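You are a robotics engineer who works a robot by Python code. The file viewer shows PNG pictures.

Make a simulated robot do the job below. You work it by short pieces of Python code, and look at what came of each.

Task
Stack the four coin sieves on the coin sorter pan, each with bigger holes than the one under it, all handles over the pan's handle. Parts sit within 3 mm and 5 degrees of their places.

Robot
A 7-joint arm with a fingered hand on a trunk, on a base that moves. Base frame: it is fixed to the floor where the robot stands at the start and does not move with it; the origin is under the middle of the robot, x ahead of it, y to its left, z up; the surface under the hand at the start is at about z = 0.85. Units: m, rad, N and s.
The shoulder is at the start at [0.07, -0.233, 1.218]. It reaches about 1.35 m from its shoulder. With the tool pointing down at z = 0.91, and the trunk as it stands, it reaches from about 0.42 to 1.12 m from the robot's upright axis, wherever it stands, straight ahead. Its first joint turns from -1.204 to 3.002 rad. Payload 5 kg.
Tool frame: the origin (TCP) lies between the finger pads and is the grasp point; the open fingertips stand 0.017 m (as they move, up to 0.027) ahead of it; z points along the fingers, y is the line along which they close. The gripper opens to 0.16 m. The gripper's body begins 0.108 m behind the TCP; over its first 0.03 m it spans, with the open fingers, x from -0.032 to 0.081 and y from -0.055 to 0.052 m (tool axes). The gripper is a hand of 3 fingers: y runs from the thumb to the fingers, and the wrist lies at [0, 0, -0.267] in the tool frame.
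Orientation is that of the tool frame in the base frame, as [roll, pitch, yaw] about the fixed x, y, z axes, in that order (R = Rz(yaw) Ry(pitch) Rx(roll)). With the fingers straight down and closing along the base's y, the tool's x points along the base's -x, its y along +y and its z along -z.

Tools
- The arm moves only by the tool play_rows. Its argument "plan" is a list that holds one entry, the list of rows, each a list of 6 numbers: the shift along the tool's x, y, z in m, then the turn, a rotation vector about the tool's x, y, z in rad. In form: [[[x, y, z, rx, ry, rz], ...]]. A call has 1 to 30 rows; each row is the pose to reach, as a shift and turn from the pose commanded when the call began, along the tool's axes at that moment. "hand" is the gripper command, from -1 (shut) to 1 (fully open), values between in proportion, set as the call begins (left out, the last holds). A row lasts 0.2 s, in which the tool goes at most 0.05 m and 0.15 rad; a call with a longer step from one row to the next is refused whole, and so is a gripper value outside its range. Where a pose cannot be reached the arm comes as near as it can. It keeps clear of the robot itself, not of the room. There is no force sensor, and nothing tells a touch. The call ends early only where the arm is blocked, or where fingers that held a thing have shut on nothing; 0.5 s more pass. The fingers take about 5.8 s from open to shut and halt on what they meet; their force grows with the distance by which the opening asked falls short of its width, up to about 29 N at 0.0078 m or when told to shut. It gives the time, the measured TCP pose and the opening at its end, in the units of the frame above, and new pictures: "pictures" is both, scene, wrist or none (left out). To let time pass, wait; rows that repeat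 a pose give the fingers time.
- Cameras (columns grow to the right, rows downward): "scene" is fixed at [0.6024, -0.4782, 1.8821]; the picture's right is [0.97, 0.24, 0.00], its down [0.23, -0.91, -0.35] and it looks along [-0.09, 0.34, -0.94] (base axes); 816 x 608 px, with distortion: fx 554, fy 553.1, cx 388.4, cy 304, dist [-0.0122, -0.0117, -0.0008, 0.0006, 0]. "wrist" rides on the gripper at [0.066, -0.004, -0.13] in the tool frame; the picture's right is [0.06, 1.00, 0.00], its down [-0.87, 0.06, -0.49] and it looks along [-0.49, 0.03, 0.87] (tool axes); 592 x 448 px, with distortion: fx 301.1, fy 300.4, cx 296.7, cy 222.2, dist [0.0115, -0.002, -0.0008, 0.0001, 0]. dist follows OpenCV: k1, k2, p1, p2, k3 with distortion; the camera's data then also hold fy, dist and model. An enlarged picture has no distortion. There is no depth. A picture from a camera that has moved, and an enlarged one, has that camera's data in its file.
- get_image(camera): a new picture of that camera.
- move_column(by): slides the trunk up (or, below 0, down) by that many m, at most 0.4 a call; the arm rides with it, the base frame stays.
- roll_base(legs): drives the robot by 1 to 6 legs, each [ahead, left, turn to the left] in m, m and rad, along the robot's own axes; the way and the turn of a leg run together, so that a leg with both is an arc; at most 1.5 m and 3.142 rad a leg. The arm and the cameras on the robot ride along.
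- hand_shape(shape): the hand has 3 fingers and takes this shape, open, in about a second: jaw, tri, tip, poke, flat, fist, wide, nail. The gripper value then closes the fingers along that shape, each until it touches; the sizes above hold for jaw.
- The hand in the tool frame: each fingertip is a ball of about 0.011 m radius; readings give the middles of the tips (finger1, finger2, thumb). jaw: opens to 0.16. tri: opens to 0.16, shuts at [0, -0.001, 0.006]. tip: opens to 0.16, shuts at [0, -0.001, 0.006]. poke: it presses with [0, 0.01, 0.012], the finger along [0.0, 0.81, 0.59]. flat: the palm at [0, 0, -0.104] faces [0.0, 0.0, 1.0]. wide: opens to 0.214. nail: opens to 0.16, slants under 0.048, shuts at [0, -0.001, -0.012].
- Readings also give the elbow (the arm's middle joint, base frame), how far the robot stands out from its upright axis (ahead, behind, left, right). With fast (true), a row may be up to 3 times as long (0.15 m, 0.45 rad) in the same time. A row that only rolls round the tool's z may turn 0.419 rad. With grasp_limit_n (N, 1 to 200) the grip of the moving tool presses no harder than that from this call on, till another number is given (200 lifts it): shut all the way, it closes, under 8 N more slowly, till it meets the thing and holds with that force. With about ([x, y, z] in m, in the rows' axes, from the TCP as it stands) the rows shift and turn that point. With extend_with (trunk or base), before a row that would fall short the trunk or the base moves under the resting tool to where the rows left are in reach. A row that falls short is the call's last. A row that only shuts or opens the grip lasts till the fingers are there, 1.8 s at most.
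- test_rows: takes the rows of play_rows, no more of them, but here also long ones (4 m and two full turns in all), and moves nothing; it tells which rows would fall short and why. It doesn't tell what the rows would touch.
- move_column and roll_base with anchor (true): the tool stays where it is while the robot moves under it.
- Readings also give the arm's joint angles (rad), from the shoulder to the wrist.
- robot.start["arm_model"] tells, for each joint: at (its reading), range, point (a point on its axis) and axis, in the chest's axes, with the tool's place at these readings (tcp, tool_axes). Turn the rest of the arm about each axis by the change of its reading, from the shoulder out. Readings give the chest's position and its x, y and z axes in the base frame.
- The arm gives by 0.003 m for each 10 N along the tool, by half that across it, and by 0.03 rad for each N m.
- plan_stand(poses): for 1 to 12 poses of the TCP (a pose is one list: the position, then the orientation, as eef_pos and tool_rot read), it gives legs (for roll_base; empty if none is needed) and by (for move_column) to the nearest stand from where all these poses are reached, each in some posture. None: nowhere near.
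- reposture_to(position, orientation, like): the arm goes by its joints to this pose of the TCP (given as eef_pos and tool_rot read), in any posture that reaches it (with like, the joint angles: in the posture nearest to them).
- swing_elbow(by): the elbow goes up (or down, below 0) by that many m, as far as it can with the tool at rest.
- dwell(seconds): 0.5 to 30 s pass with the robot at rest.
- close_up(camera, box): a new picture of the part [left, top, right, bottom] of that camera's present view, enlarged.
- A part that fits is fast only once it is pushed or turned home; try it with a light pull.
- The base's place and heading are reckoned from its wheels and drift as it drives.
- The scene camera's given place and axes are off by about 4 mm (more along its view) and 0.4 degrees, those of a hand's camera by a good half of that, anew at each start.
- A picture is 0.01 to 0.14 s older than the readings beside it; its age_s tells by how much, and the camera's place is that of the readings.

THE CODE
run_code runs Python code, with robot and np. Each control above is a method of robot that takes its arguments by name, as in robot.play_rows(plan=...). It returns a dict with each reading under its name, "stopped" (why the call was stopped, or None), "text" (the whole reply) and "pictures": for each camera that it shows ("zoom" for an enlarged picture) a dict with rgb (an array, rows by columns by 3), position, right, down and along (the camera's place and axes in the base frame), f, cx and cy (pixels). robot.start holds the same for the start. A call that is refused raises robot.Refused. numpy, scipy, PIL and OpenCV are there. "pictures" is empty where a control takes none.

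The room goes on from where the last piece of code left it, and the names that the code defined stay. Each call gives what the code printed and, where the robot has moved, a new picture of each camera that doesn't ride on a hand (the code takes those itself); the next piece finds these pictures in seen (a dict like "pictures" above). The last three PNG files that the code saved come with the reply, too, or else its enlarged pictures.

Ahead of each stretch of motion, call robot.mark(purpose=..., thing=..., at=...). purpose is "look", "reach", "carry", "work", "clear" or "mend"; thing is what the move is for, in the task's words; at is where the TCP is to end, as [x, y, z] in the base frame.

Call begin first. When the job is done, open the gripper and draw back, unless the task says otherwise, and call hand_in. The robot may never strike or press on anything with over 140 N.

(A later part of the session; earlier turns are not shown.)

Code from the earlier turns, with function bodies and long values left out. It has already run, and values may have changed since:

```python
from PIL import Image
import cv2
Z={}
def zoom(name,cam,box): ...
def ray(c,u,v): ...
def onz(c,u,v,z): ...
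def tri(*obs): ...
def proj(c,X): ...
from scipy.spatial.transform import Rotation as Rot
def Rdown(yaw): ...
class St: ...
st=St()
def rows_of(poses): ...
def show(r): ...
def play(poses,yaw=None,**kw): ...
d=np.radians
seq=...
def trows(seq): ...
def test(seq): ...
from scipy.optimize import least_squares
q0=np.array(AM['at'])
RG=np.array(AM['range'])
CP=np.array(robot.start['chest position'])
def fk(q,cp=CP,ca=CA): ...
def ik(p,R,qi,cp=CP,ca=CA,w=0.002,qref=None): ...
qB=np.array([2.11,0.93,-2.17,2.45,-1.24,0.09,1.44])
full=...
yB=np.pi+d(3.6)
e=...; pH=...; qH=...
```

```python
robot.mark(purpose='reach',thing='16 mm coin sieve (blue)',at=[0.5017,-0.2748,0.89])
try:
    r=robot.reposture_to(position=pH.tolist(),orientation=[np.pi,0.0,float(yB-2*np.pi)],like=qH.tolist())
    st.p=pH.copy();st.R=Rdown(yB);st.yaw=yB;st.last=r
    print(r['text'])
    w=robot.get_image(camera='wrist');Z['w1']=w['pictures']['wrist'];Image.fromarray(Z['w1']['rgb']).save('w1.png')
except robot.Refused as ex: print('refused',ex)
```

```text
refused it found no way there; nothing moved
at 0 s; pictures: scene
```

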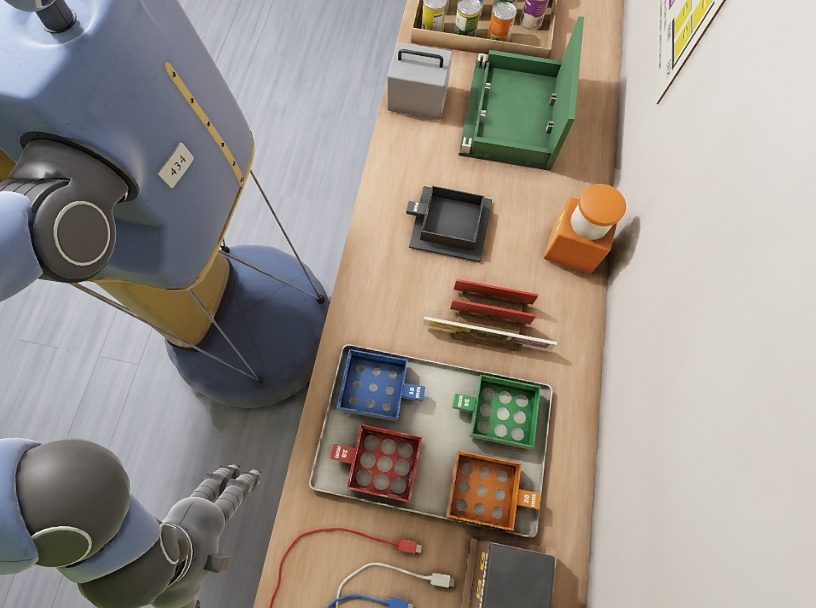

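```python
for sh in (0.30,0.36):
    q=q0.copy();print(sh)
    for p,y in full:
        q,e=ik(np.array(p),Rdown(y),q,cp=CP+[0,sh,0],w=0.005)
        print(p,round(y,2),q.round(2),round(e,4),'margin',np.minimum(q-RG[:,0],RG[:,1]-q).min().round(2),fk(q,CP+[0,sh,0])[2][3].round(2))
    f2=[(np.array(p)-[0,sh,0],y) for p,y in full]
    test(f2[:14]); test(f2[13:])
```

```text
0.3
[0.5017, -0.2748, 0.98] 3.2 [-0.08  2.17 -0.14  2.19 -1.03  0.35  0.64] 0.0001 margin 0.32 [ 0.13 -0.4   1.53]
[0.5017, -0.2748, 0.89] 3.2 [-0.23  2.09 -0.13  2.19 -0.97  0.2   0.65] 0.0 margin 0.32 [ 0.17 -0.42  1.48]
[0.5017, -0.2748, 1.03] 3.2 [-0.02  2.22 -0.12  2.18 -1.06  0.44  0.63] 0.0001 margin 0.33 [ 0.11 -0.39  1.55]
[0.53, -0.08, 1.05] 4.71 [-0.33  2.28  0.42  2.32 -1.08  0.46 -0.43] 0.0001 margin 0.19 [ 0.22 -0.35  1.56]
[0.611, 0.105, 0.98] 6.31 [-0.82  2.51  0.85  2.21 -1.05  0.35 -1.72] 0.0001 margin 0.06 [ 0.43 -0.24  1.52]
[0.611, 0.105, 0.92] 6.31 [-0.91  2.52  0.83  2.21 -1.02  0.24 -1.71] 0.0001 margin 0.05 [ 0.46 -0.24  1.49]
[0.611, 0.105, 1.03] 6.31 [-0.74  2.51  0.87  2.2  -1.08  0.44 -1.73] 0.0001 margin 0.06 [ 0.4  -0.24  1.55]
[0.752, -0.404, 1.0] 6.33 [-0.63  2.39  0.06  1.48 -0.86  0.69 -2.71] 0.0001 margin 0.18 [ 0.34 -0.32  1.53]
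[0.752, -0.404, 0.89] 6.33 [-0.78  2.34  0.09  1.49 -0.76  0.58 -2.65] 0.0001 margin 0.22 [ 0.37 -0.33  1.47]
[0.752, -0.404, 1.03] 6.33 [-0.6   2.41  0.05  1.47 -0.89  0.73 -2.73] 0.0001 margin 0.16 [ 0.34 -0.31  1.54]
[0.65, -0.15, 1.05] 4.71 [-0.47  2.33  0.4   2.01 -1.08  0.5  -0.68] 0.0001 margin 0.24 [ 0.28 -0.33  1.55]
[0.591, 0.105, 1.05] 3.17 [-0.69  2.49  0.88  2.23 -1.08  0.47  1.44] 0.0001 margin 0.07 [ 0.39 -0.25  1.56]
[0.591, 0.105, 0.95] 3.17 [-0.85  2.5   0.85  2.26 -1.03  0.28  1.46] 0.0001 margin 0.06 [ 0.44 -0.25  1.51]
[0.591, 0.105, 1.1] 3.14 [-0.62  2.5   0.89  2.21 -1.11  0.56  1.44] 0.0001 margin 0.07 [ 0.36 -0.25  1.59]
[0.764, -0.262, 1.05] 3.14 [-0.63  2.39  0.35  1.61 -1.08  0.61  0.6 ] 0.0001 margin 0.18 [ 0.34 -0.31  1.54]
[0.764, -0.262, 0.89] 3.14 [-0.84  2.32  0.38  1.64 -0.94  0.43  0.67] 0.0001 margin 0.24 [ 0.39 -0.34  1.45]
[0.577, -0.4, 1.05] 3.14 [-0.16  2.25 -0.14  1.83 -1.05  0.56  0.42] 0.0001 margin 0.32 [ 0.16 -0.38  1.56]
[0.577, -0.4, 0.89] 3.14 [-0.36  2.1  -0.11  1.86 -0.95  0.34  0.46] 0.0 margin 0.46 [ 0.2  -0.42  1.47]
[0.58, -0.15, 1.08] 3.14 [-0.29  2.3   0.31  2.15 -1.1   0.53  0.93] 0.0001 margin 0.27 [ 0.21 -0.35  1.57]
[0.591, 0.105, 1.03] 3.14 [-0.72  2.49  0.87  2.24 -1.07  0.43  1.47] 0.0001 margin 0.07 [ 0.4  -0.25  1.55]
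[0.591, 0.105, 1.16] 3.14 [-0.53  2.52  0.89  2.16 -1.14  0.68  1.39] 0.0001 margin 0.05 [ 0.33 -0.24  1.61]
every row is in reach
every row is in reach
0.36
[0.5017, -0.2748, 0.98] 3.2 [-0.03  2.17 -0.25  2.1  -1.02  0.38  0.51] 0.0 margin 0.39 [ 0.12 -0.34  1.53]
[0.5017, -0.2748, 0.89] 3.2 [-0.16  2.09 -0.25  2.1  -0.96  0.24  0.52] 0.0 margin 0.41 [ 0.15 -0.37  1.48]
[0.5017, -0.2748, 1.03] 3.2 [ 0.02  2.22 -0.23  2.09 -1.06  0.46  0.49] 0.0 margin 0.34 [ 0.1  -0.33  1.55]
[0.53, -0.08, 1.05] 4.71 [-0.23  2.25  0.26  2.28 -1.08  0.47 -0.58] 0.0001 margin 0.24 [ 0.19 -0.3   1.56]
[0.611, 0.105, 0.98] 6.31 [-0.75  2.43  0.74  2.21 -1.04  0.35 -1.82] 0.0001 margin 0.13 [ 0.39 -0.22  1.52]
[0.611, 0.105, 0.92] 6.31 [-0.85  2.44  0.72  2.21 -1.    0.24 -1.82] 0.0001 margin 0.13 [ 0.42 -0.22  1.49]
[0.611, 0.105, 1.03] 6.31 [-0.67  2.44  0.76  2.2  -1.07  0.44 -1.84] 0.0001 margin 0.13 [ 0.37 -0.22  1.55]
[0.752, -0.404, 1.0] 6.33 [-0.66  2.42 -0.06  1.38 -0.75  0.78 -2.74] 0.0001 margin 0.15 [ 0.36 -0.25  1.53]
[0.752, -0.404, 0.89] 6.33 [-0.8   2.36 -0.01  1.39 -0.66  0.67 -2.69] 0.0001 margin 0.2 [ 0.38 -0.27  1.47]
[0.752, -0.404, 1.03] 6.33 [-0.63  2.44 -0.07  1.37 -0.77  0.82 -2.76] 0.0001 margin 0.13 [ 0.35 -0.24  1.54]
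[0.65, -0.15, 1.05] 4.71 [-0.42  2.3   0.29  1.95 -1.08  0.52 -0.8 ] 0.0001 margin 0.26 [ 0.26 -0.28  1.55]
[0.591, 0.105, 1.05] 3.17 [-0.62  2.42  0.76  2.24 -1.08  0.47  1.32] 0.0001 margin 0.14 [ 0.35 -0.22  1.56]
[0.591, 0.105, 0.95] 3.17 [-0.78  2.42  0.73  2.26 -1.02  0.28  1.35] 0.0001 margin 0.14 [ 0.4  -0.23  1.51]
[0.591, 0.105, 1.1] 3.14 [-0.54  2.44  0.77  2.21 -1.11  0.56  1.32] 0.0001 margin 0.13 [ 0.32 -0.22  1.59]
[0.764, -0.262, 1.05] 3.14 [-0.62  2.37  0.27  1.53 -1.07  0.64  0.5 ] 0.0001 margin 0.19 [ 0.34 -0.26  1.53]
[0.764, -0.262, 0.89] 3.14 [-0.83  2.3   0.32  1.56 -0.93  0.47  0.58] 0.0001 margin 0.27 [ 0.37 -0.29  1.45]
[0.577, -0.4, 1.05] 3.14 [-0.18  2.25 -0.21  1.72 -1.04  0.59  0.31] 0.0001 margin 0.32 [ 0.17 -0.32  1.55]
[0.577, -0.4, 0.89] 3.14 [-0.35  2.09 -0.17  1.75 -0.93  0.39  0.36] 0.0 margin 0.47 [ 0.2  -0.36  1.46]
[0.58, -0.15, 1.08] 3.14 [-0.22  2.28  0.18  2.09 -1.1   0.54  0.8 ] 0.0001 margin 0.28 [ 0.19 -0.29  1.57]
[0.591, 0.105, 1.03] 3.14 [-0.65  2.42  0.76  2.24 -1.07  0.43  1.36] 0.0001 margin 0.14 [ 0.36 -0.22  1.55]
[0.591, 0.105, 1.16] 3.14 [-0.45  2.46  0.76  2.16 -1.14  0.68  1.28] 0.0001 margin 0.11 [ 0.29 -0.21  1.61]
every row is in reach
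every row is in reach
at 0 s; pictures: scene
```

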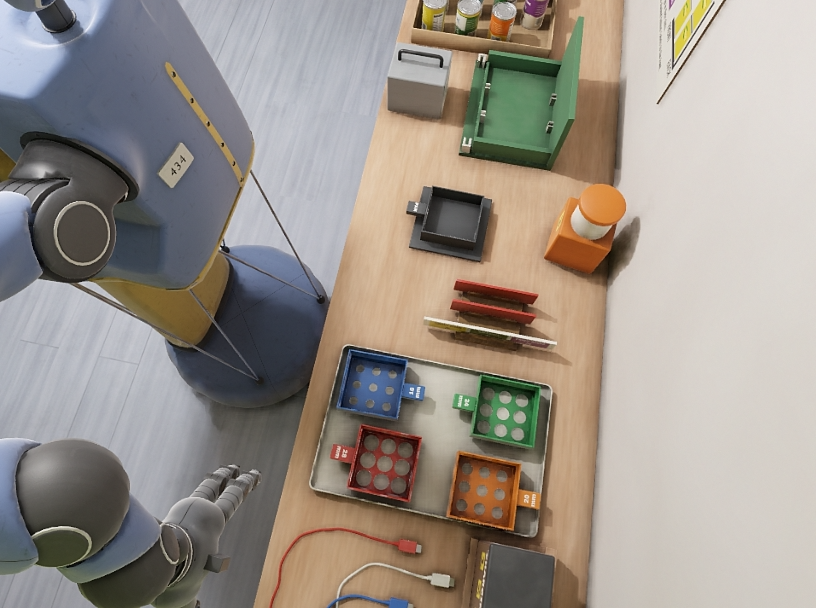

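```python
robot.mark(purpose='reach',thing='16 mm coin sieve (blue)',at=[0.5017,-0.2748,0.89])
r=robot.roll_base(legs=[[0,0.33,0]])
print(r['text'])
st.p=np.array(r['eef_pos']);st.R=Rot.from_euler('xyz',r['tool_rot']);st.last=r
LOG={}
def wshot(name,box=None):
    if box is None: z=robot.get_image(camera='wrist')['pictures']['wrist']
    else: z=robot.close_up(camera='wrist',box=box)['pictures']['zoom']
    z['tcp']=np.array(st.last['eef_pos']);z['rot']=np.array(st.last['tool_rot'])
    Z[name]=z;Image.fromarray(z['rgb']).save(name+'.png');return z
wshot('w1');
```

```text
time: 2.3
eef_pos: [0.4045, -0.2322, 1.1017]
tool_rot: [3.14, -0.001, 3.139]
width: 0.1598
shape: jaw
fingertips: [[0.0155, 0.0898, 0.0057], [-0.015, 0.0905, 0.0059], [-0.0004, -0.0923, 0.0049]]
joint angles: [0.3, 2.349, -0.288, 2.328, -1.082, 0.581, 0.668]
elbow: [-0.0107, -0.3032, 1.5976]
trunk travel left (down, up): [-0.608, 0.332]
robot x, y, heading: [0.0027, 0.3348, 0.001]
stands out: [0.467, 0.28, 0.28, 0.749]
chest position: [0.0019, 0.3279, 1.2179]
chest axes: [[1.0, -0.0014, -0.0013], [0.0014, 1.0, 0.0063], [0.0013, -0.0063, 1.0]]
at 2 s; pictures: scene, w1.png
```

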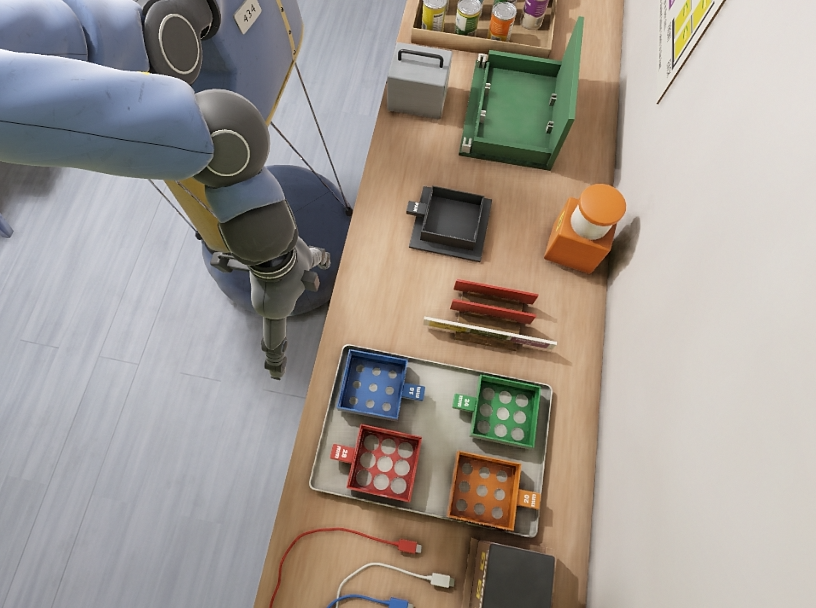

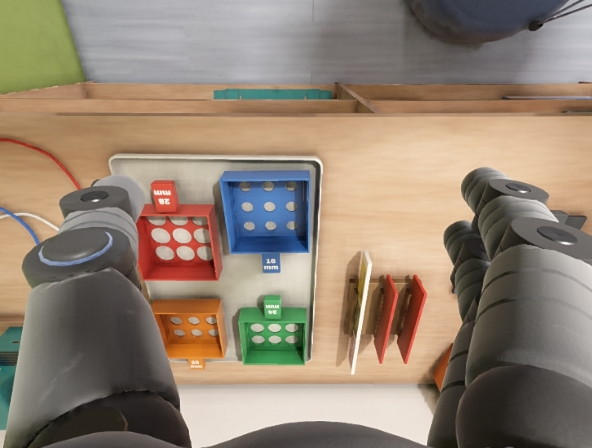

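```python
wshot('w1blue',[190,160,340,280]);wshot('w1green',[215,285,335,375]);wshot('w1sign',[300,240,480,380]);
```

```text
at 2 s; pictures: w1blue.png, w1green.png, w1sign.png
```

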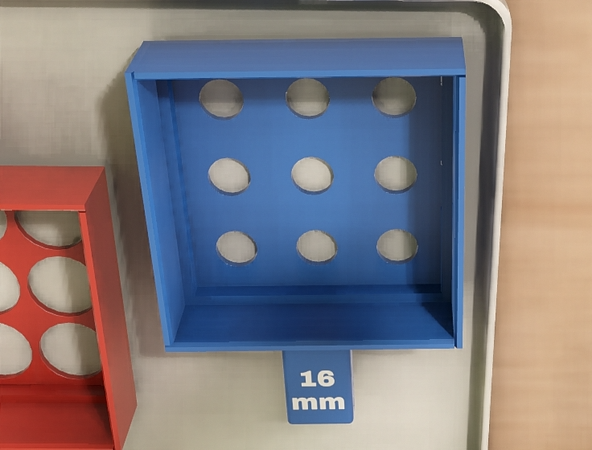

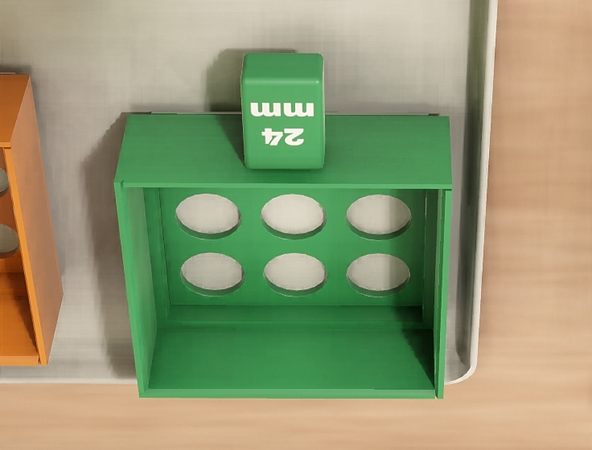

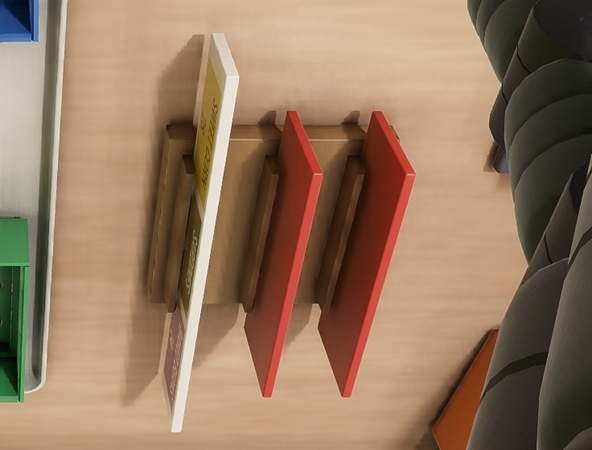

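```python
H=0.055
def sq(x,y,z,a,h=H):
    c,s=np.cos(a),np.sin(a)
    L=np.array([[-h,-h],[h,-h],[h,h],[-h,h]])
    return np.c_[x+c*L[:,0]-s*L[:,1],y+s*L[:,0]+c*L[:,1],np.full(4,z)]
def fitsq(c,px,x0,idx=range(4)):
    idx=list(idx)
    s=least_squares(lambda x:(proj(c,sq(*x)[idx])-np.array(px)).ravel(),x0)
    print(s.x[:3],np.degrees(s.x[3]),'res',np.abs(s.fun).max().round(1));return s.x
b=fitsq(Z['w1blue'],[(124.5,72),(165,351),(463,348),(466,69)],[.52,-.27,.9,0])
g=fitsq(Z['w1green'],[(114,181),(139,398),(444,399),(452,184)],[.76,-.27,.9,0])
print('red corner',onz(Z['w1blue'],85,205,b[2]))
print('sign',tri((Z['mid'],118,447),(Z['w1sign'],232,77)),tri((Z['mid'],517,524),(Z['w1sign'],177,431)))
print('redcard',tri((Z['mid'],215,332),(Z['w1sign'],410,175)))
# wall foot of blue near wall
for zz in (0.855,0.86,0.865): print(onz(Z['w1blue'],143,41,zz),onz(Z['w1blue'],462,37,zz))
print(sq(*b))
for zz in (0.855,0.86,0.865): print(onz(Z['w1green'],128,114,zz),onz(Z['w1green'],449,117,zz))
print(sq(*g))
print(onz(Z['w1green'],143,112,.853),onz(Z['w1green'],432,115,.853))
```

```text
[ 0.5275 -0.2613  0.8894] 4.015482339449876 res 0.8
[ 0.7704 -0.2483  0.8894] 2.7235654782715457 res 0.6
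red corner [ 0.5262 -0.3369  0.8894]
sign (array([ 0.5838, -0.1244,  0.8999]), [0.004891216005529115, 0.004891216005529198]) (array([ 0.8335, -0.1101,  0.8941]), [0.005956542787726018, 0.005956542787725983])
redcard (array([ 0.6257, -0.039 ,  0.9104]), [0.0039646501426224764, 0.003964650142622593])
[ 0.4785 -0.3214  0.855 ] [ 0.4705 -0.2101  0.855 ]
[ 0.4766 -0.3203  0.86  ] [ 0.4687 -0.2104  0.86  ]
[ 0.4748 -0.3192  0.865 ] [ 0.467  -0.2108  0.865 ]
[[ 0.4765 -0.3201  0.8894]
 [ 0.5863 -0.3124  0.8894]
 [ 0.5786 -0.2026  0.8894]
 [ 0.4688 -0.2103  0.8894]]
[ 0.7229 -0.3069  0.855 ] [ 0.7181 -0.1957  0.855 ]
[ 0.7178 -0.3059  0.86  ] [ 0.7131 -0.1962  0.86  ]
[ 0.7127 -0.305   0.865 ] [ 0.708  -0.1967  0.865 ]
[[ 0.7181 -0.3059  0.8894]
 [ 0.8279 -0.3007  0.8894]
 [ 0.8227 -0.1908  0.8894]
 [ 0.7128 -0.196   0.8894]]
[ 0.7237 -0.302   0.853 ] [ 0.7195 -0.2015  0.853 ]
at 2 s; pictures: none, as the robot has not moved
```

```python
def ease(n,a=0.25):
    t=(np.arange(n*20)+.5)/(n*20);v=np.minimum(1,np.minimum(t,1-t)/a);s=np.cumsum(v);s/=s[-1];return s[19::20]
def line(p,R,n):
    p=np.array(p,float);rv=(st.R.inv()*R).as_rotvec()
    return [(st.p+(p-st.p)*s,st.R*Rot.from_rotvec(rv*s)) for s in ease(n)]
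def hv(wd): return wd/0.08-1
yB=np.pi+d(4.0)
ex=np.array([np.cos(d(4)),np.sin(d(4)),0])
pg=np.array([0.526,-0.261,0.945])-0.022*ex
robot.mark(purpose='reach',thing='16 mm coin sieve (blue)',at=[float(pg[0]),float(pg[1]),0.885])
r=play(line(pg,Rdown(yB),9),yaw=yB,hand=hv(0.128))
wshot('w2');wshot('w2z',[130,90,460,340]);
```

```text
stopped None
time 5.3
eef_pos [0.5021, -0.2581, 0.9474]
tool_rot [3.14, -0.001, -3.07]
width 0.1244
fingertips [[0.0146, 0.0744, 0.0063], [-0.0152, 0.0736, 0.0058], [-0.0002, -0.0759, 0.0046]]
joint angles [-0.091, 2.117, -0.154, 2.18, -1.051, 0.3, 0.597]
elbow [0.1332, -0.3823, 1.4987]
chest position [0.0043, 0.3288, 1.2179]
cmd [ 0.5041 -0.2625  0.945 ] err [-0.002   0.0044  0.0024] [0.0015 0.0011 0.0018]
at 5 s; pictures: scene, w2.png, w2z.png
```

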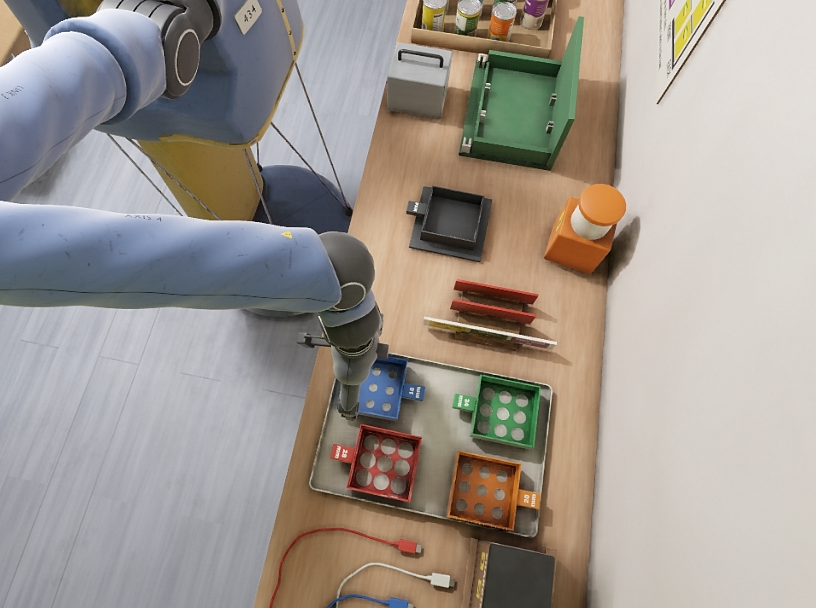

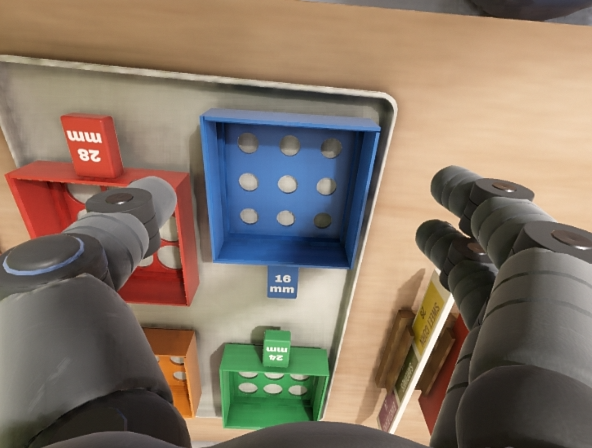

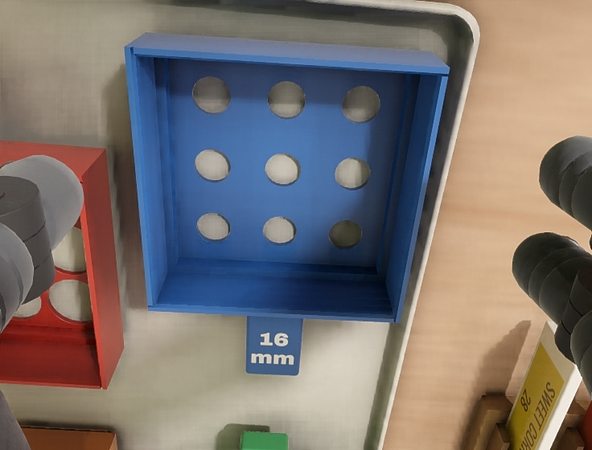

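```python
b2=fitsq(Z['w2z'],[(124,46),(147.5,311),(400,323),(450,67)],[.52,-.27,.9,0])
print('red corner',onz(Z['w2z'],84,174,b2[2]))
t=robot.get_image(camera='wrist');print(t['text'],t.keys())
print({a:b for a,b in Z['w2'].items() if a!='rgb'})
def camtool(c):
    R=Rot.from_euler('xyz',c['rot']);return R.inv().apply(c['position']-c['tcp']),R.inv().apply([c['right'],c['down'],c['along']])
print(camtool(Z['w2']),camtool(Z['w1']))
for a,bb in zip([(124.5,72),(165,351),(463,348),(466,69)],[(124,46),(147.5,311),(400,323),(450,67)]):
    print(tri((Z['w1blue'],*a),(Z['w2z'],*bb)))
R=Rot.from_euler('xyz',r['tool_rot']);T=np.array(r['eef_pos'])+R.apply(r['fingertips']);print(T,proj(Z['w2'],T))
im=cv2.resize(Z['w2']['rgb'],None,fx=2,fy=2,interpolation=cv2.INTER_CUBIC)
for X in T:
    u=proj(Z['w2'],X)[0];rad=0.011*301/((X-Z['w2']['position'])@Z['w2']['along'])
    cv2.circle(im,(int(u[0]*2),int(u[1]*2)),int(rad*2),(255,255,0),1)
Image.fromarray(im).save('o.png')
```

```text
[ 0.5286 -0.2637  0.8884] 4.065223567796709 res 0.4
red corner [ 0.5262 -0.3383  0.8884]
taken dict_keys(['stopped', 'text', 'taken', 'pictures'])
{'position': array([ 0.4373, -0.2695,  1.0775]), 'right': array([-0.1341,  0.9909,  0.003 ]), 'down': array([0.8637, 0.1154, 0.4905]), 'along': array([ 0.4857,  0.0683, -0.8714]), 'f': 301.1, 'cx': 296.7, 'cy': 222.2, 'fy': 300.4, 'dist': array([ 0.0115, -0.002 , -0.0008,  0.0001,  0.    ]), 'model': 'radial', 'age_s': 0.045, 'tcp': array([ 0.5021, -0.2581,  0.9474]), 'rot': array([ 3.14 , -0.001, -3.07 ])}
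(array([ 0.0656, -0.0065, -0.13  ]), array([[ 0.0629,  0.998 , -0.0013],
       [-0.8693,  0.0541, -0.4913],
       [-0.4902,  0.032 ,  0.871 ]])) (array([ 0.0667, -0.0042, -0.1308]), array([[ 0.0628,  0.998 , -0.0028],
       [-0.8693,  0.0533, -0.4915],
       [-0.4904,  0.0333,  0.8709]]))
(array([ 0.4777, -0.3217,  0.8873]), [0.0009494770973154527, 0.0009494770973155448])
(array([ 0.5759, -0.3103,  0.9032]), [0.0009423100243169699, 0.000942310024316981])
(array([ 0.5871, -0.2013,  0.8777]), [0.00034372680130361453, 0.000343726801303609])
(array([ 0.4714, -0.2102,  0.8818]), [0.000686229822721683, 0.0006862298227217497])
[[ 0.4822 -0.1849  0.9412]
 [ 0.512  -0.1836  0.9417]
 [ 0.5077 -0.3338  0.9427]] [[456.4791 184.4466]
 [437.2095 236.8111]
 [145.9345 196.1159]]
at 5 s; pictures: o.png
```

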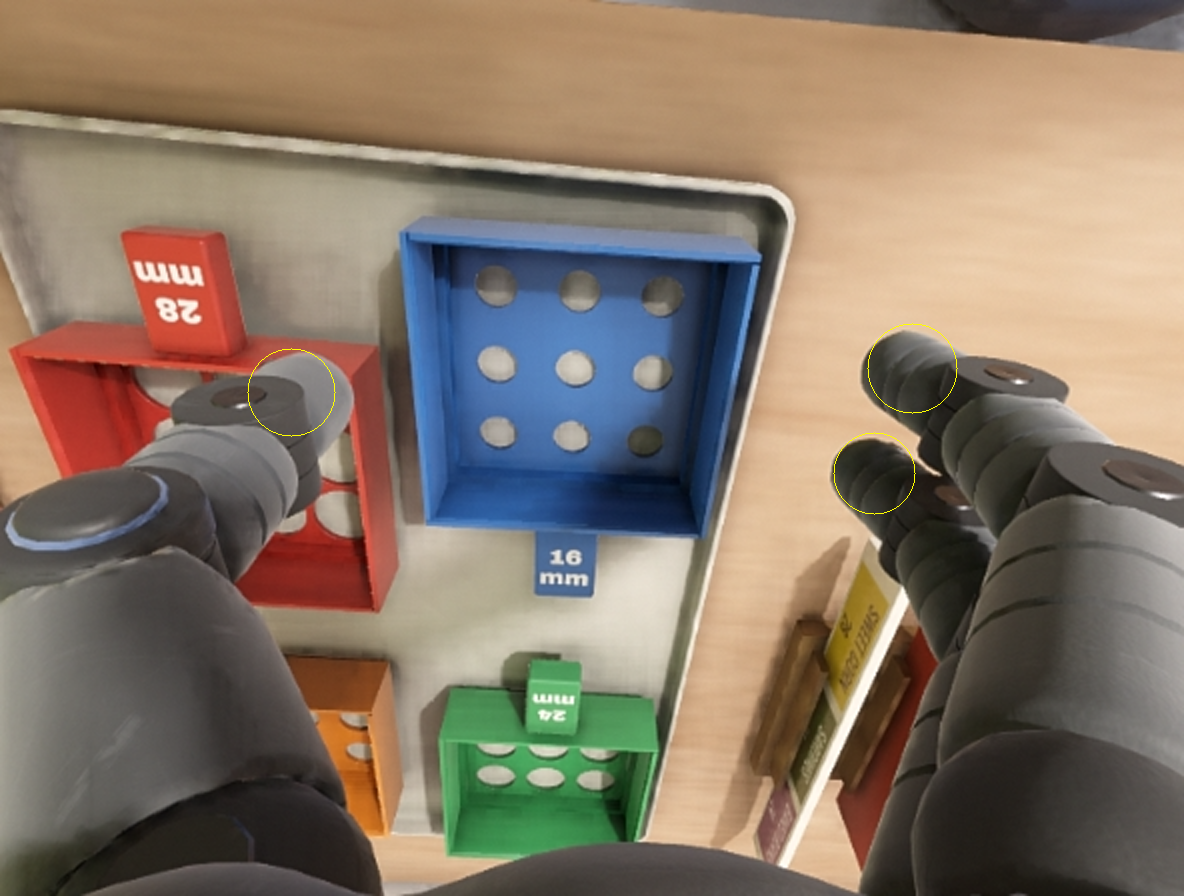

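```python
c0=robot.start['pictures']['wrist'];R0=Rot.from_euler('xyz',robot.start['tool_rot'])
CT=R0.inv().apply(c0['position']-np.array(robot.start['eef_pos']));CR=R0.inv()*Rot.from_matrix(np.array([c0['right'],c0['down'],c0['along']]).T)
print(CT,CR.as_matrix().T)
def tcp_of(c):
    R=Rot.from_matrix(np.array([c['right'],c['down'],c['along']]).T)*CR.inv()
    return c['position']-R.apply(CT),R
for nm in ('w1','w1blue','w1green','w2','w2z'): 
    p,R=tcp_of(Z[nm]);print(nm,p,R.as_euler('xyz'))
wshot('w2b',[130,90,460,340]);p,R=tcp_of(Z['w2b']);print(p,R.as_euler('xyz'))
zoom('s2','scene',[290,330,440,470]);
```

```text
[ 0.0659 -0.0055 -0.1296] [[ 0.0634  0.998  -0.0019]
 [-0.8686  0.0542 -0.4926]
 [-0.4915  0.0329  0.8702]]
w1 [ 0.4035 -0.2308  1.1028] [ 3.1392 -0.0023  3.1384]
w1blue [ 0.4035 -0.2308  1.1028] [ 3.1392 -0.0023  3.1384]
w1green [ 0.4035 -0.2308  1.1028] [ 3.1392 -0.0023  3.1384]
w2 [ 0.5023 -0.2592  0.9477] [ 3.1407 -0.0025 -3.0705]
w2z [ 0.5023 -0.2592  0.9477] [ 3.1407 -0.0025 -3.0705]
[ 0.5023 -0.2592  0.9477] [ 3.1407 -0.0025 -3.0705]
at 5 s; pictures: w2b.png, s2.png
```

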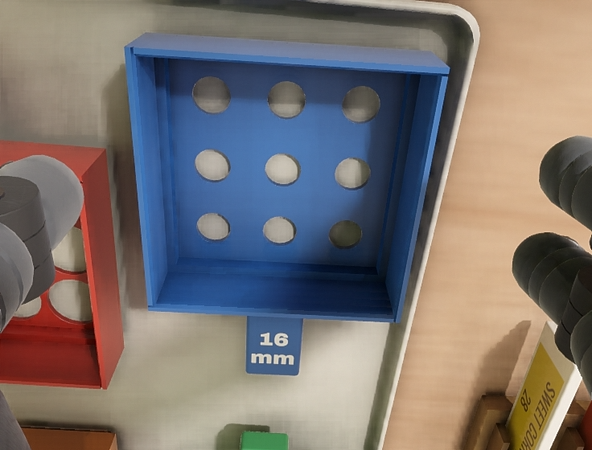

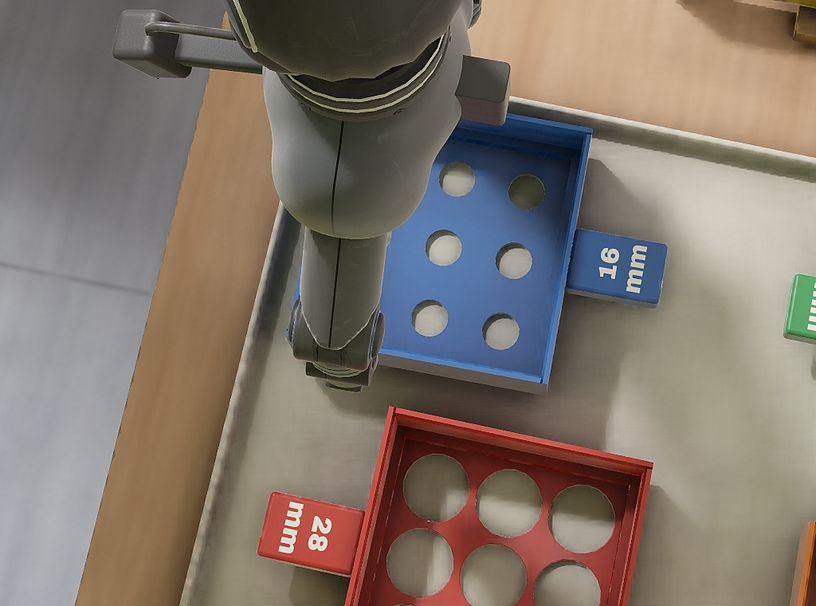

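```python
def loc(b,X):
    c,s=np.cos(b[3]),np.sin(b[3]);D=np.array(X)-b[:3];return np.array([c*D[0]+s*D[1],-s*D[0]+c*D[1],D[2]])
wshot('w2c',[330,70,430,145]);
for dz in (-0.015,-0.02,-0.025,-0.03,-0.035):
    print(dz,'+y rim',loc(b,onz(Z['w1blue'],501,200,b[2]+dz)),loc(b2,onz(Z['w2z'],438,200,b2[2]+dz)),'near',loc(b,onz(Z['w1'],270,158,b[2]+dz)),loc(b2,onz(Z['w2'],290,85,b2[2]+dz)))
Image.fromarray(cv2.resize(Z['w1blue']['rgb'][0:150,400:592],None,fx=4,fy=4,interpolation=cv2.INTER_CUBIC)).save('o.png')
wshot('w2d',[170,310,370,448]);
```

```text
-0.015 +y rim [ 0.001   0.0689 -0.015 ] [ 0.0015  0.0651 -0.015 ] near [-0.076   0.0062 -0.015 ] [-0.0738 -0.0018 -0.015 ]
-0.02 +y rim [ 0.0037  0.0693 -0.02  ] [ 0.0038  0.0667 -0.02  ] near [-0.0744  0.0057 -0.02  ] [-0.0734 -0.0018 -0.02  ]
-0.025 +y rim [ 0.0063  0.0698 -0.025 ] [ 0.0061  0.0683 -0.025 ] near [-0.0729  0.0053 -0.025 ] [-0.0729 -0.0019 -0.025 ]
-0.03 +y rim [ 0.0089  0.0702 -0.03  ] [ 0.0084  0.0699 -0.03  ] near [-0.0713  0.0048 -0.03  ] [-0.0725 -0.002  -0.03  ]
-0.035 +y rim [ 0.0116  0.0706 -0.035 ] [ 0.0107  0.0714 -0.035 ] near [-0.0697  0.0044 -0.035 ] [-0.0721 -0.002  -0.035 ]
at 5 s; pictures: w2c.png, o.png, w2d.png
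```

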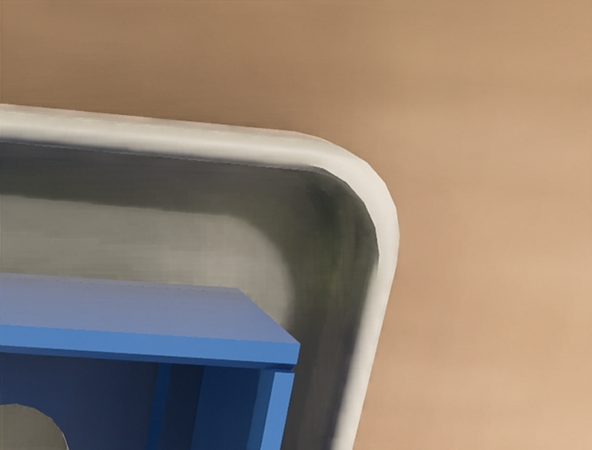

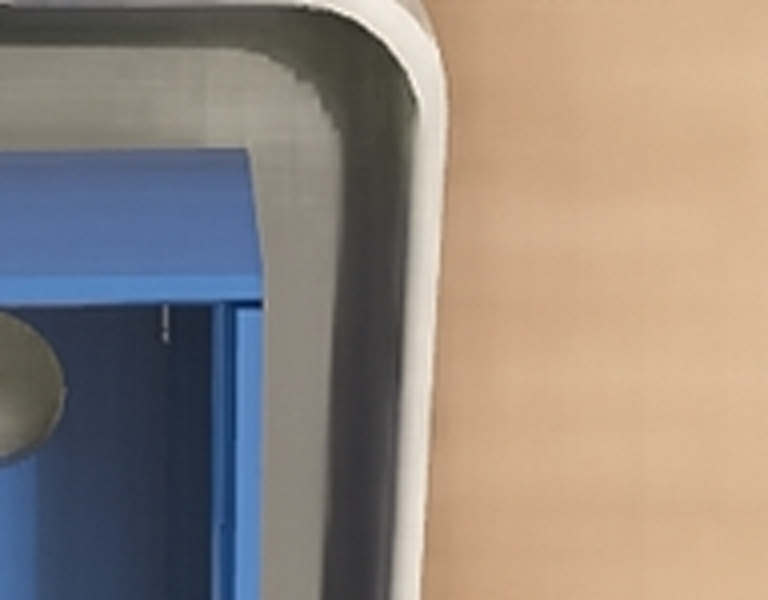

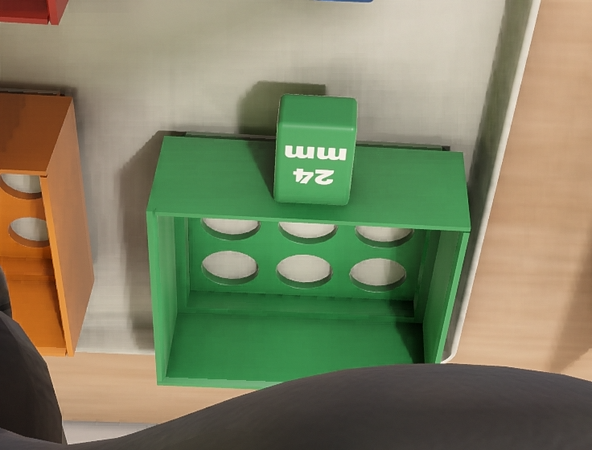

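```python
st.p=np.array(st.last['eef_pos'])
pg=np.array([b2[0],b2[1],0.8845])-0.025*ex
def drop(p,R,n,k=0.5):
    p=np.array(p,float);rv=(st.R.inv()*R).as_rotvec();out=[]
    for s in ease(n,0.35):
        u=min(1,s/k);u=u*(2-u)
        out.append((st.p+(p-st.p)*np.array([u,u,s]),st.R*Rot.from_rotvec(rv*u)))
    return out
robot.mark(purpose='reach',thing='16 mm coin sieve (blue)',at=pg.tolist())
r=play(drop(pg,Rdown(yB),7),yaw=yB)
wshot('w3');print(tcp_of(Z['w3'])[0])
zoom('s3','scene',[290,330,440,470]);
```

```text
stopped None
time 7.0
eef_pos [0.504, -0.2667, 0.8831]
tool_rot [3.14, -0.003, -3.07]
width 0.1244
fingertips [[0.0146, 0.0744, 0.0063], [-0.0152, 0.0736, 0.0058], [-0.0002, -0.0759, 0.0046]]
joint angles [-0.195, 2.053, -0.152, 2.157, -1.014, 0.199, 0.581]
elbow [0.153, -0.3974, 1.4599]
chest position [0.0044, 0.3285, 1.2179]
cmd [ 0.5036 -0.2654  0.8845] err [ 0.0004 -0.0013 -0.0014] [0.0014 0.0031 0.0018]
[ 0.5034 -0.2654  0.8852]
at 7 s; pictures: scene, w3.png, s3.png
```

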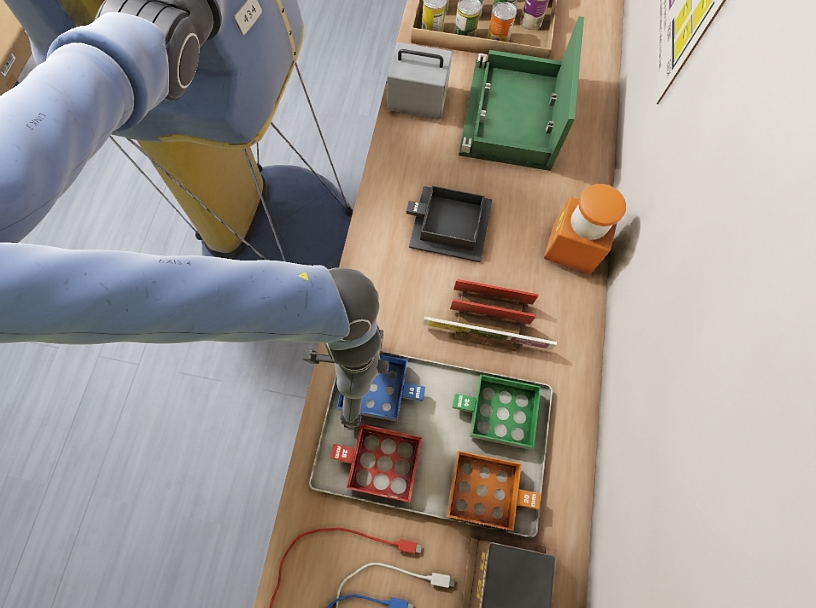

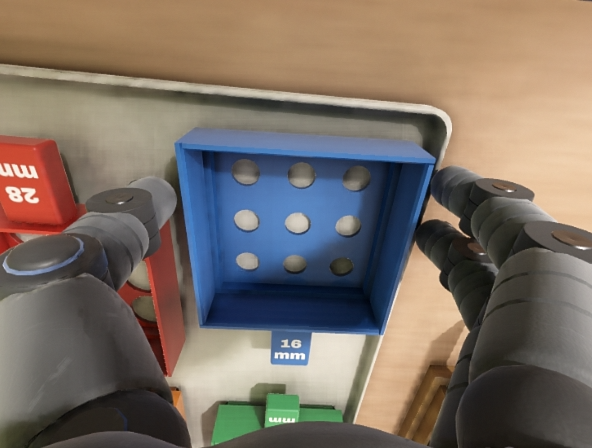

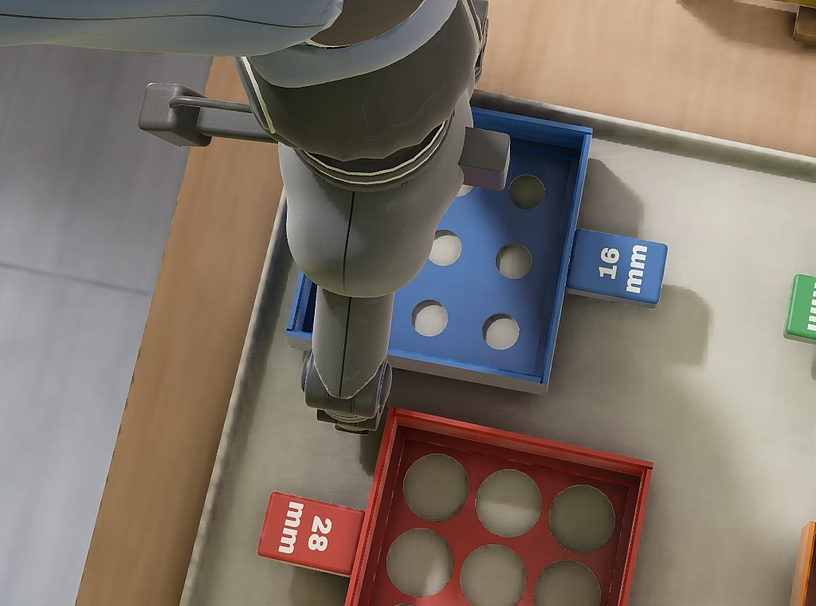

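```python
CT=np.array([0.066,-0.0055,-0.130])
FH=Rdown(np.pi)
def hand(c):
    c=dict(c);M=(FH*CR).as_matrix();c['position']=FH.apply(CT);c['right'],c['down'],c['along']=M.T;return c
wshot('w3z',[140,110,470,360])
h3=fitsq(hand(Z['w3']),[(175,142),(199.5,326.5),(384,334.5),(435,158)],[.02,0,0,0])
wshot('w3t',[120,140,240,230]);wshot('w3f',[370,150,520,264]);
```

```text
[0.0248 0.0014 0.0045] 0.07948438483712575 res 0.9
at 7 s; pictures: w3z.png, w3t.png, w3f.png
```

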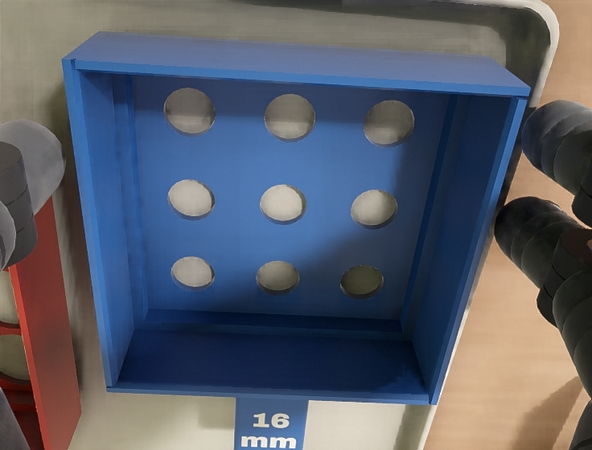

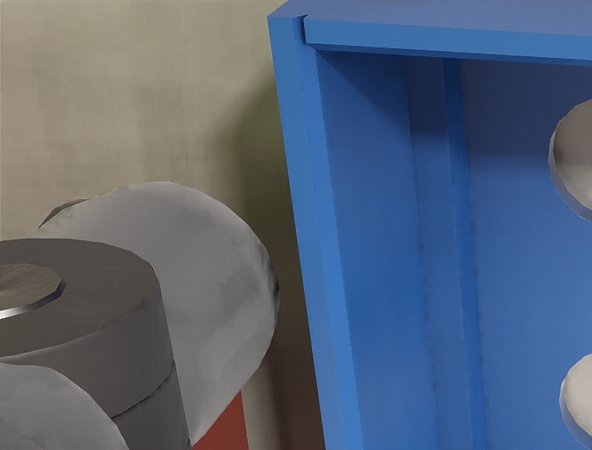

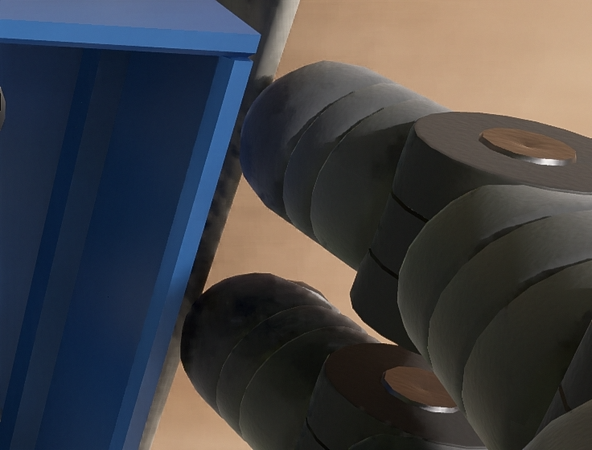

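```python
r=play([(st.p,st.R)],hand=-1,grasp_limit_n=16)
wshot('w4');wshot('w4z',[140,110,470,360]);
```

```text
stopped None
time 8.9
eef_pos [0.5031, -0.2654, 0.8839]
tool_rot [-3.141, -0.001, -3.07]
width 0.1048
fingertips [[0.0149, 0.063, 0.0067], [-0.015, 0.0629, 0.006], [0.0002, -0.0646, 0.0051]]
joint angles [-0.194, 2.053, -0.152, 2.159, -1.014, 0.199, 0.581]
elbow [0.153, -0.3974, 1.4599]
chest position [0.0044, 0.3287, 1.2179]
cmd [ 0.5036 -0.2654  0.8845] err [-0.0005  0.     -0.0006] [-0.0007  0.001   0.0018]
at 9 s; pictures: scene, w4.png, w4z.png
```

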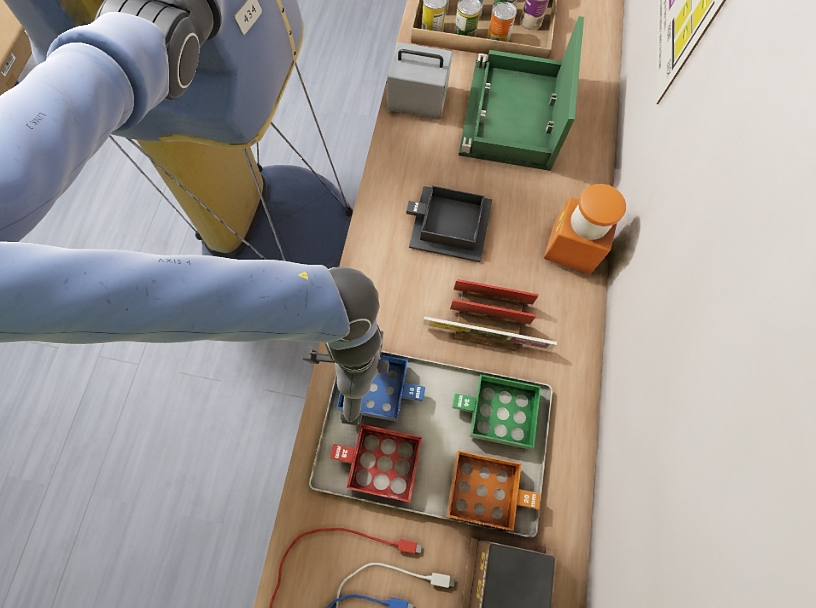

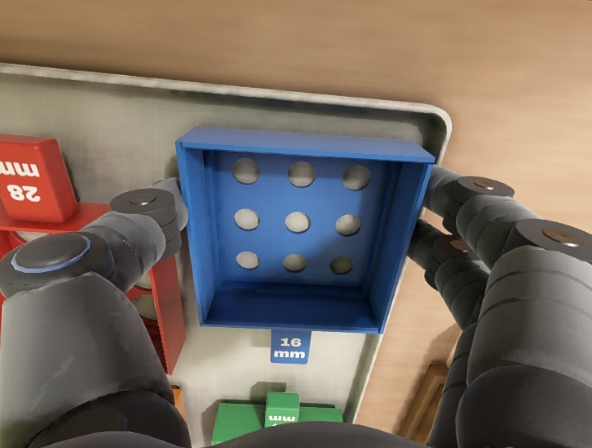

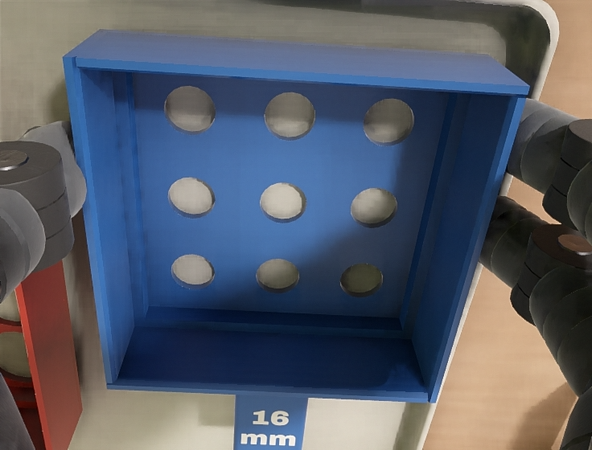

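```python
robot.mark(purpose='carry',thing='16 mm coin sieve (blue)',at=[0.622,0.116,0.92])
r=play(line(st.p+[0,0,0.075],st.R,6))
wshot('w5');wshot('w5z',[140,110,470,360]);
```

```text
stopped None
time 10.5
eef_pos [0.5041, -0.2661, 0.9588]
tool_rot [3.14, -0.001, -3.07]
width 0.1041
fingertips [[0.0149, 0.063, 0.0067], [-0.015, 0.0622, 0.006], [0.0002, -0.0647, 0.0051]]
joint angles [-0.073, 2.126, -0.159, 2.161, -1.061, 0.325, 0.576]
elbow [0.1272, -0.378, 1.5078]
chest position [0.003, 0.3291, 1.2159]
cmd [ 0.5036 -0.2654  0.9595] err [ 0.0005 -0.0007 -0.0007] [0.0015 0.0011 0.0018]
at 11 s; pictures: scene, w5.png, w5z.png
```

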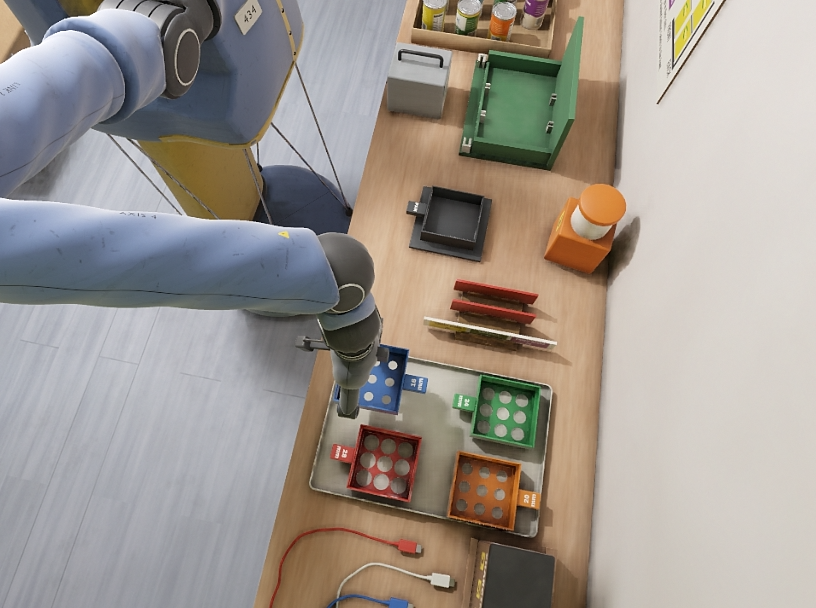

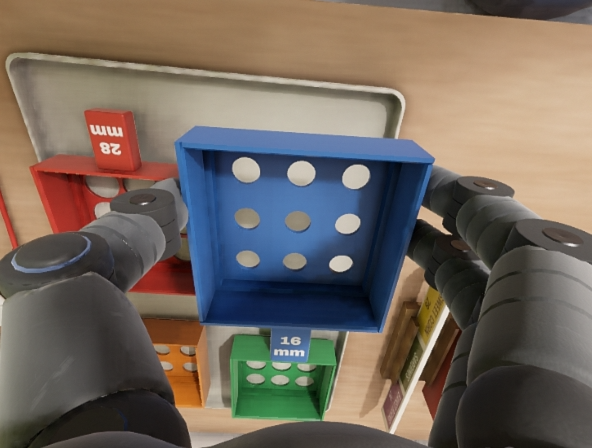

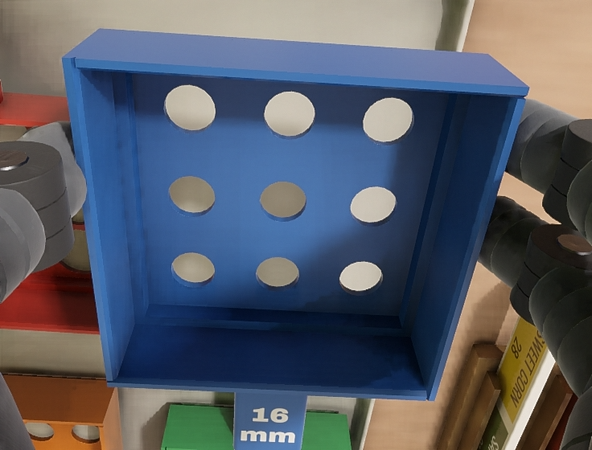

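```python
def bez(ctrl,yaw,n,a=0.2,y0=0.0,y1=1.0):
    from scipy.special import comb
    C=np.array([st.p]+[np.array(c,float) for c in ctrl]);m=len(C)-1
    t=np.linspace(0,1,400);B=np.array([comb(m,i)*t**i*(1-t)**(m-i) for i in range(m+1)]).T@C
    L=np.r_[0,np.cumsum(np.linalg.norm(np.diff(B,axis=0),axis=1))];L/=L[-1]
    tilt=(st.R*Rdown(st.yaw).inv()).as_rotvec();out=[]
    for s in ease(n,a):
        u=np.clip((s-y0)/(y1-y0),0,1)
        out.append((np.array([np.interp(s,L,B[:,k]) for k in range(3)]),Rot.from_rotvec(tilt*(1-s))*Rdown(st.yaw+(yaw-st.yaw)*u)))
    return out
def rows_of(poses):
    out=[];prev=np.zeros(3)
    for p,R in poses:
        rv=(st.R.inv()*R).as_rotvec();n=np.linalg.norm(rv)
        if n>2:
            alt=rv*(1-2*np.pi/n)
            if np.linalg.norm(alt-prev)<np.linalg.norm(rv-prev): rv=alt
        prev=rv;out.append([*map(float,st.R.inv().apply(p-st.p)),*map(float,rv)])
    return out
def check(poses):
    A=np.array([[0]*6]+rows_of(poses));D=np.diff(A,axis=0)
    t=robot.test_rows(plan=[rows_of(poses)])['text'].split('\n')[0]
    print('max step',np.linalg.norm(D[:,:3],axis=1).max(),np.linalg.norm(D[:,3:],axis=1).max(),t);return t.startswith('every')
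yP=2*np.pi+d(1.7)
P=bez([[0.51,-0.24,1.02],[0.60,0.10,1.03],[0.620,0.116,0.96]],yP,28)
if check(P):
    r=play(P,yaw=yP)
    wshot('w6');wshot('w6z',[140,70,470,360]);zoom('s6','scene',[380,140,530,275])
```

```text
max step 0.018945548154669895 0.13845759289258686 every row is in reach
stopped None
time 16.6
eef_pos [0.6201, 0.1154, 0.9601]
tool_rot [-3.14, 0.003, 0.027]
width 0.1041
fingertips [[0.0149, 0.063, 0.0067], [-0.015, 0.0622, 0.006], [0.0002, -0.0647, 0.0051]]
joint angles [-0.812, 2.494, 0.794, 2.206, -1.023, 0.318, -1.758]
elbow [0.4272, -0.2132, 1.5182]
chest position [0.0044, 0.3304, 1.2175]
cmd [0.62  0.116 0.96 ] err [ 0.0001 -0.0006  0.0001] [ 0.0015  0.003  -0.0027]
at 17 s; pictures: scene, w6.png, w6z.png, s6.png
```

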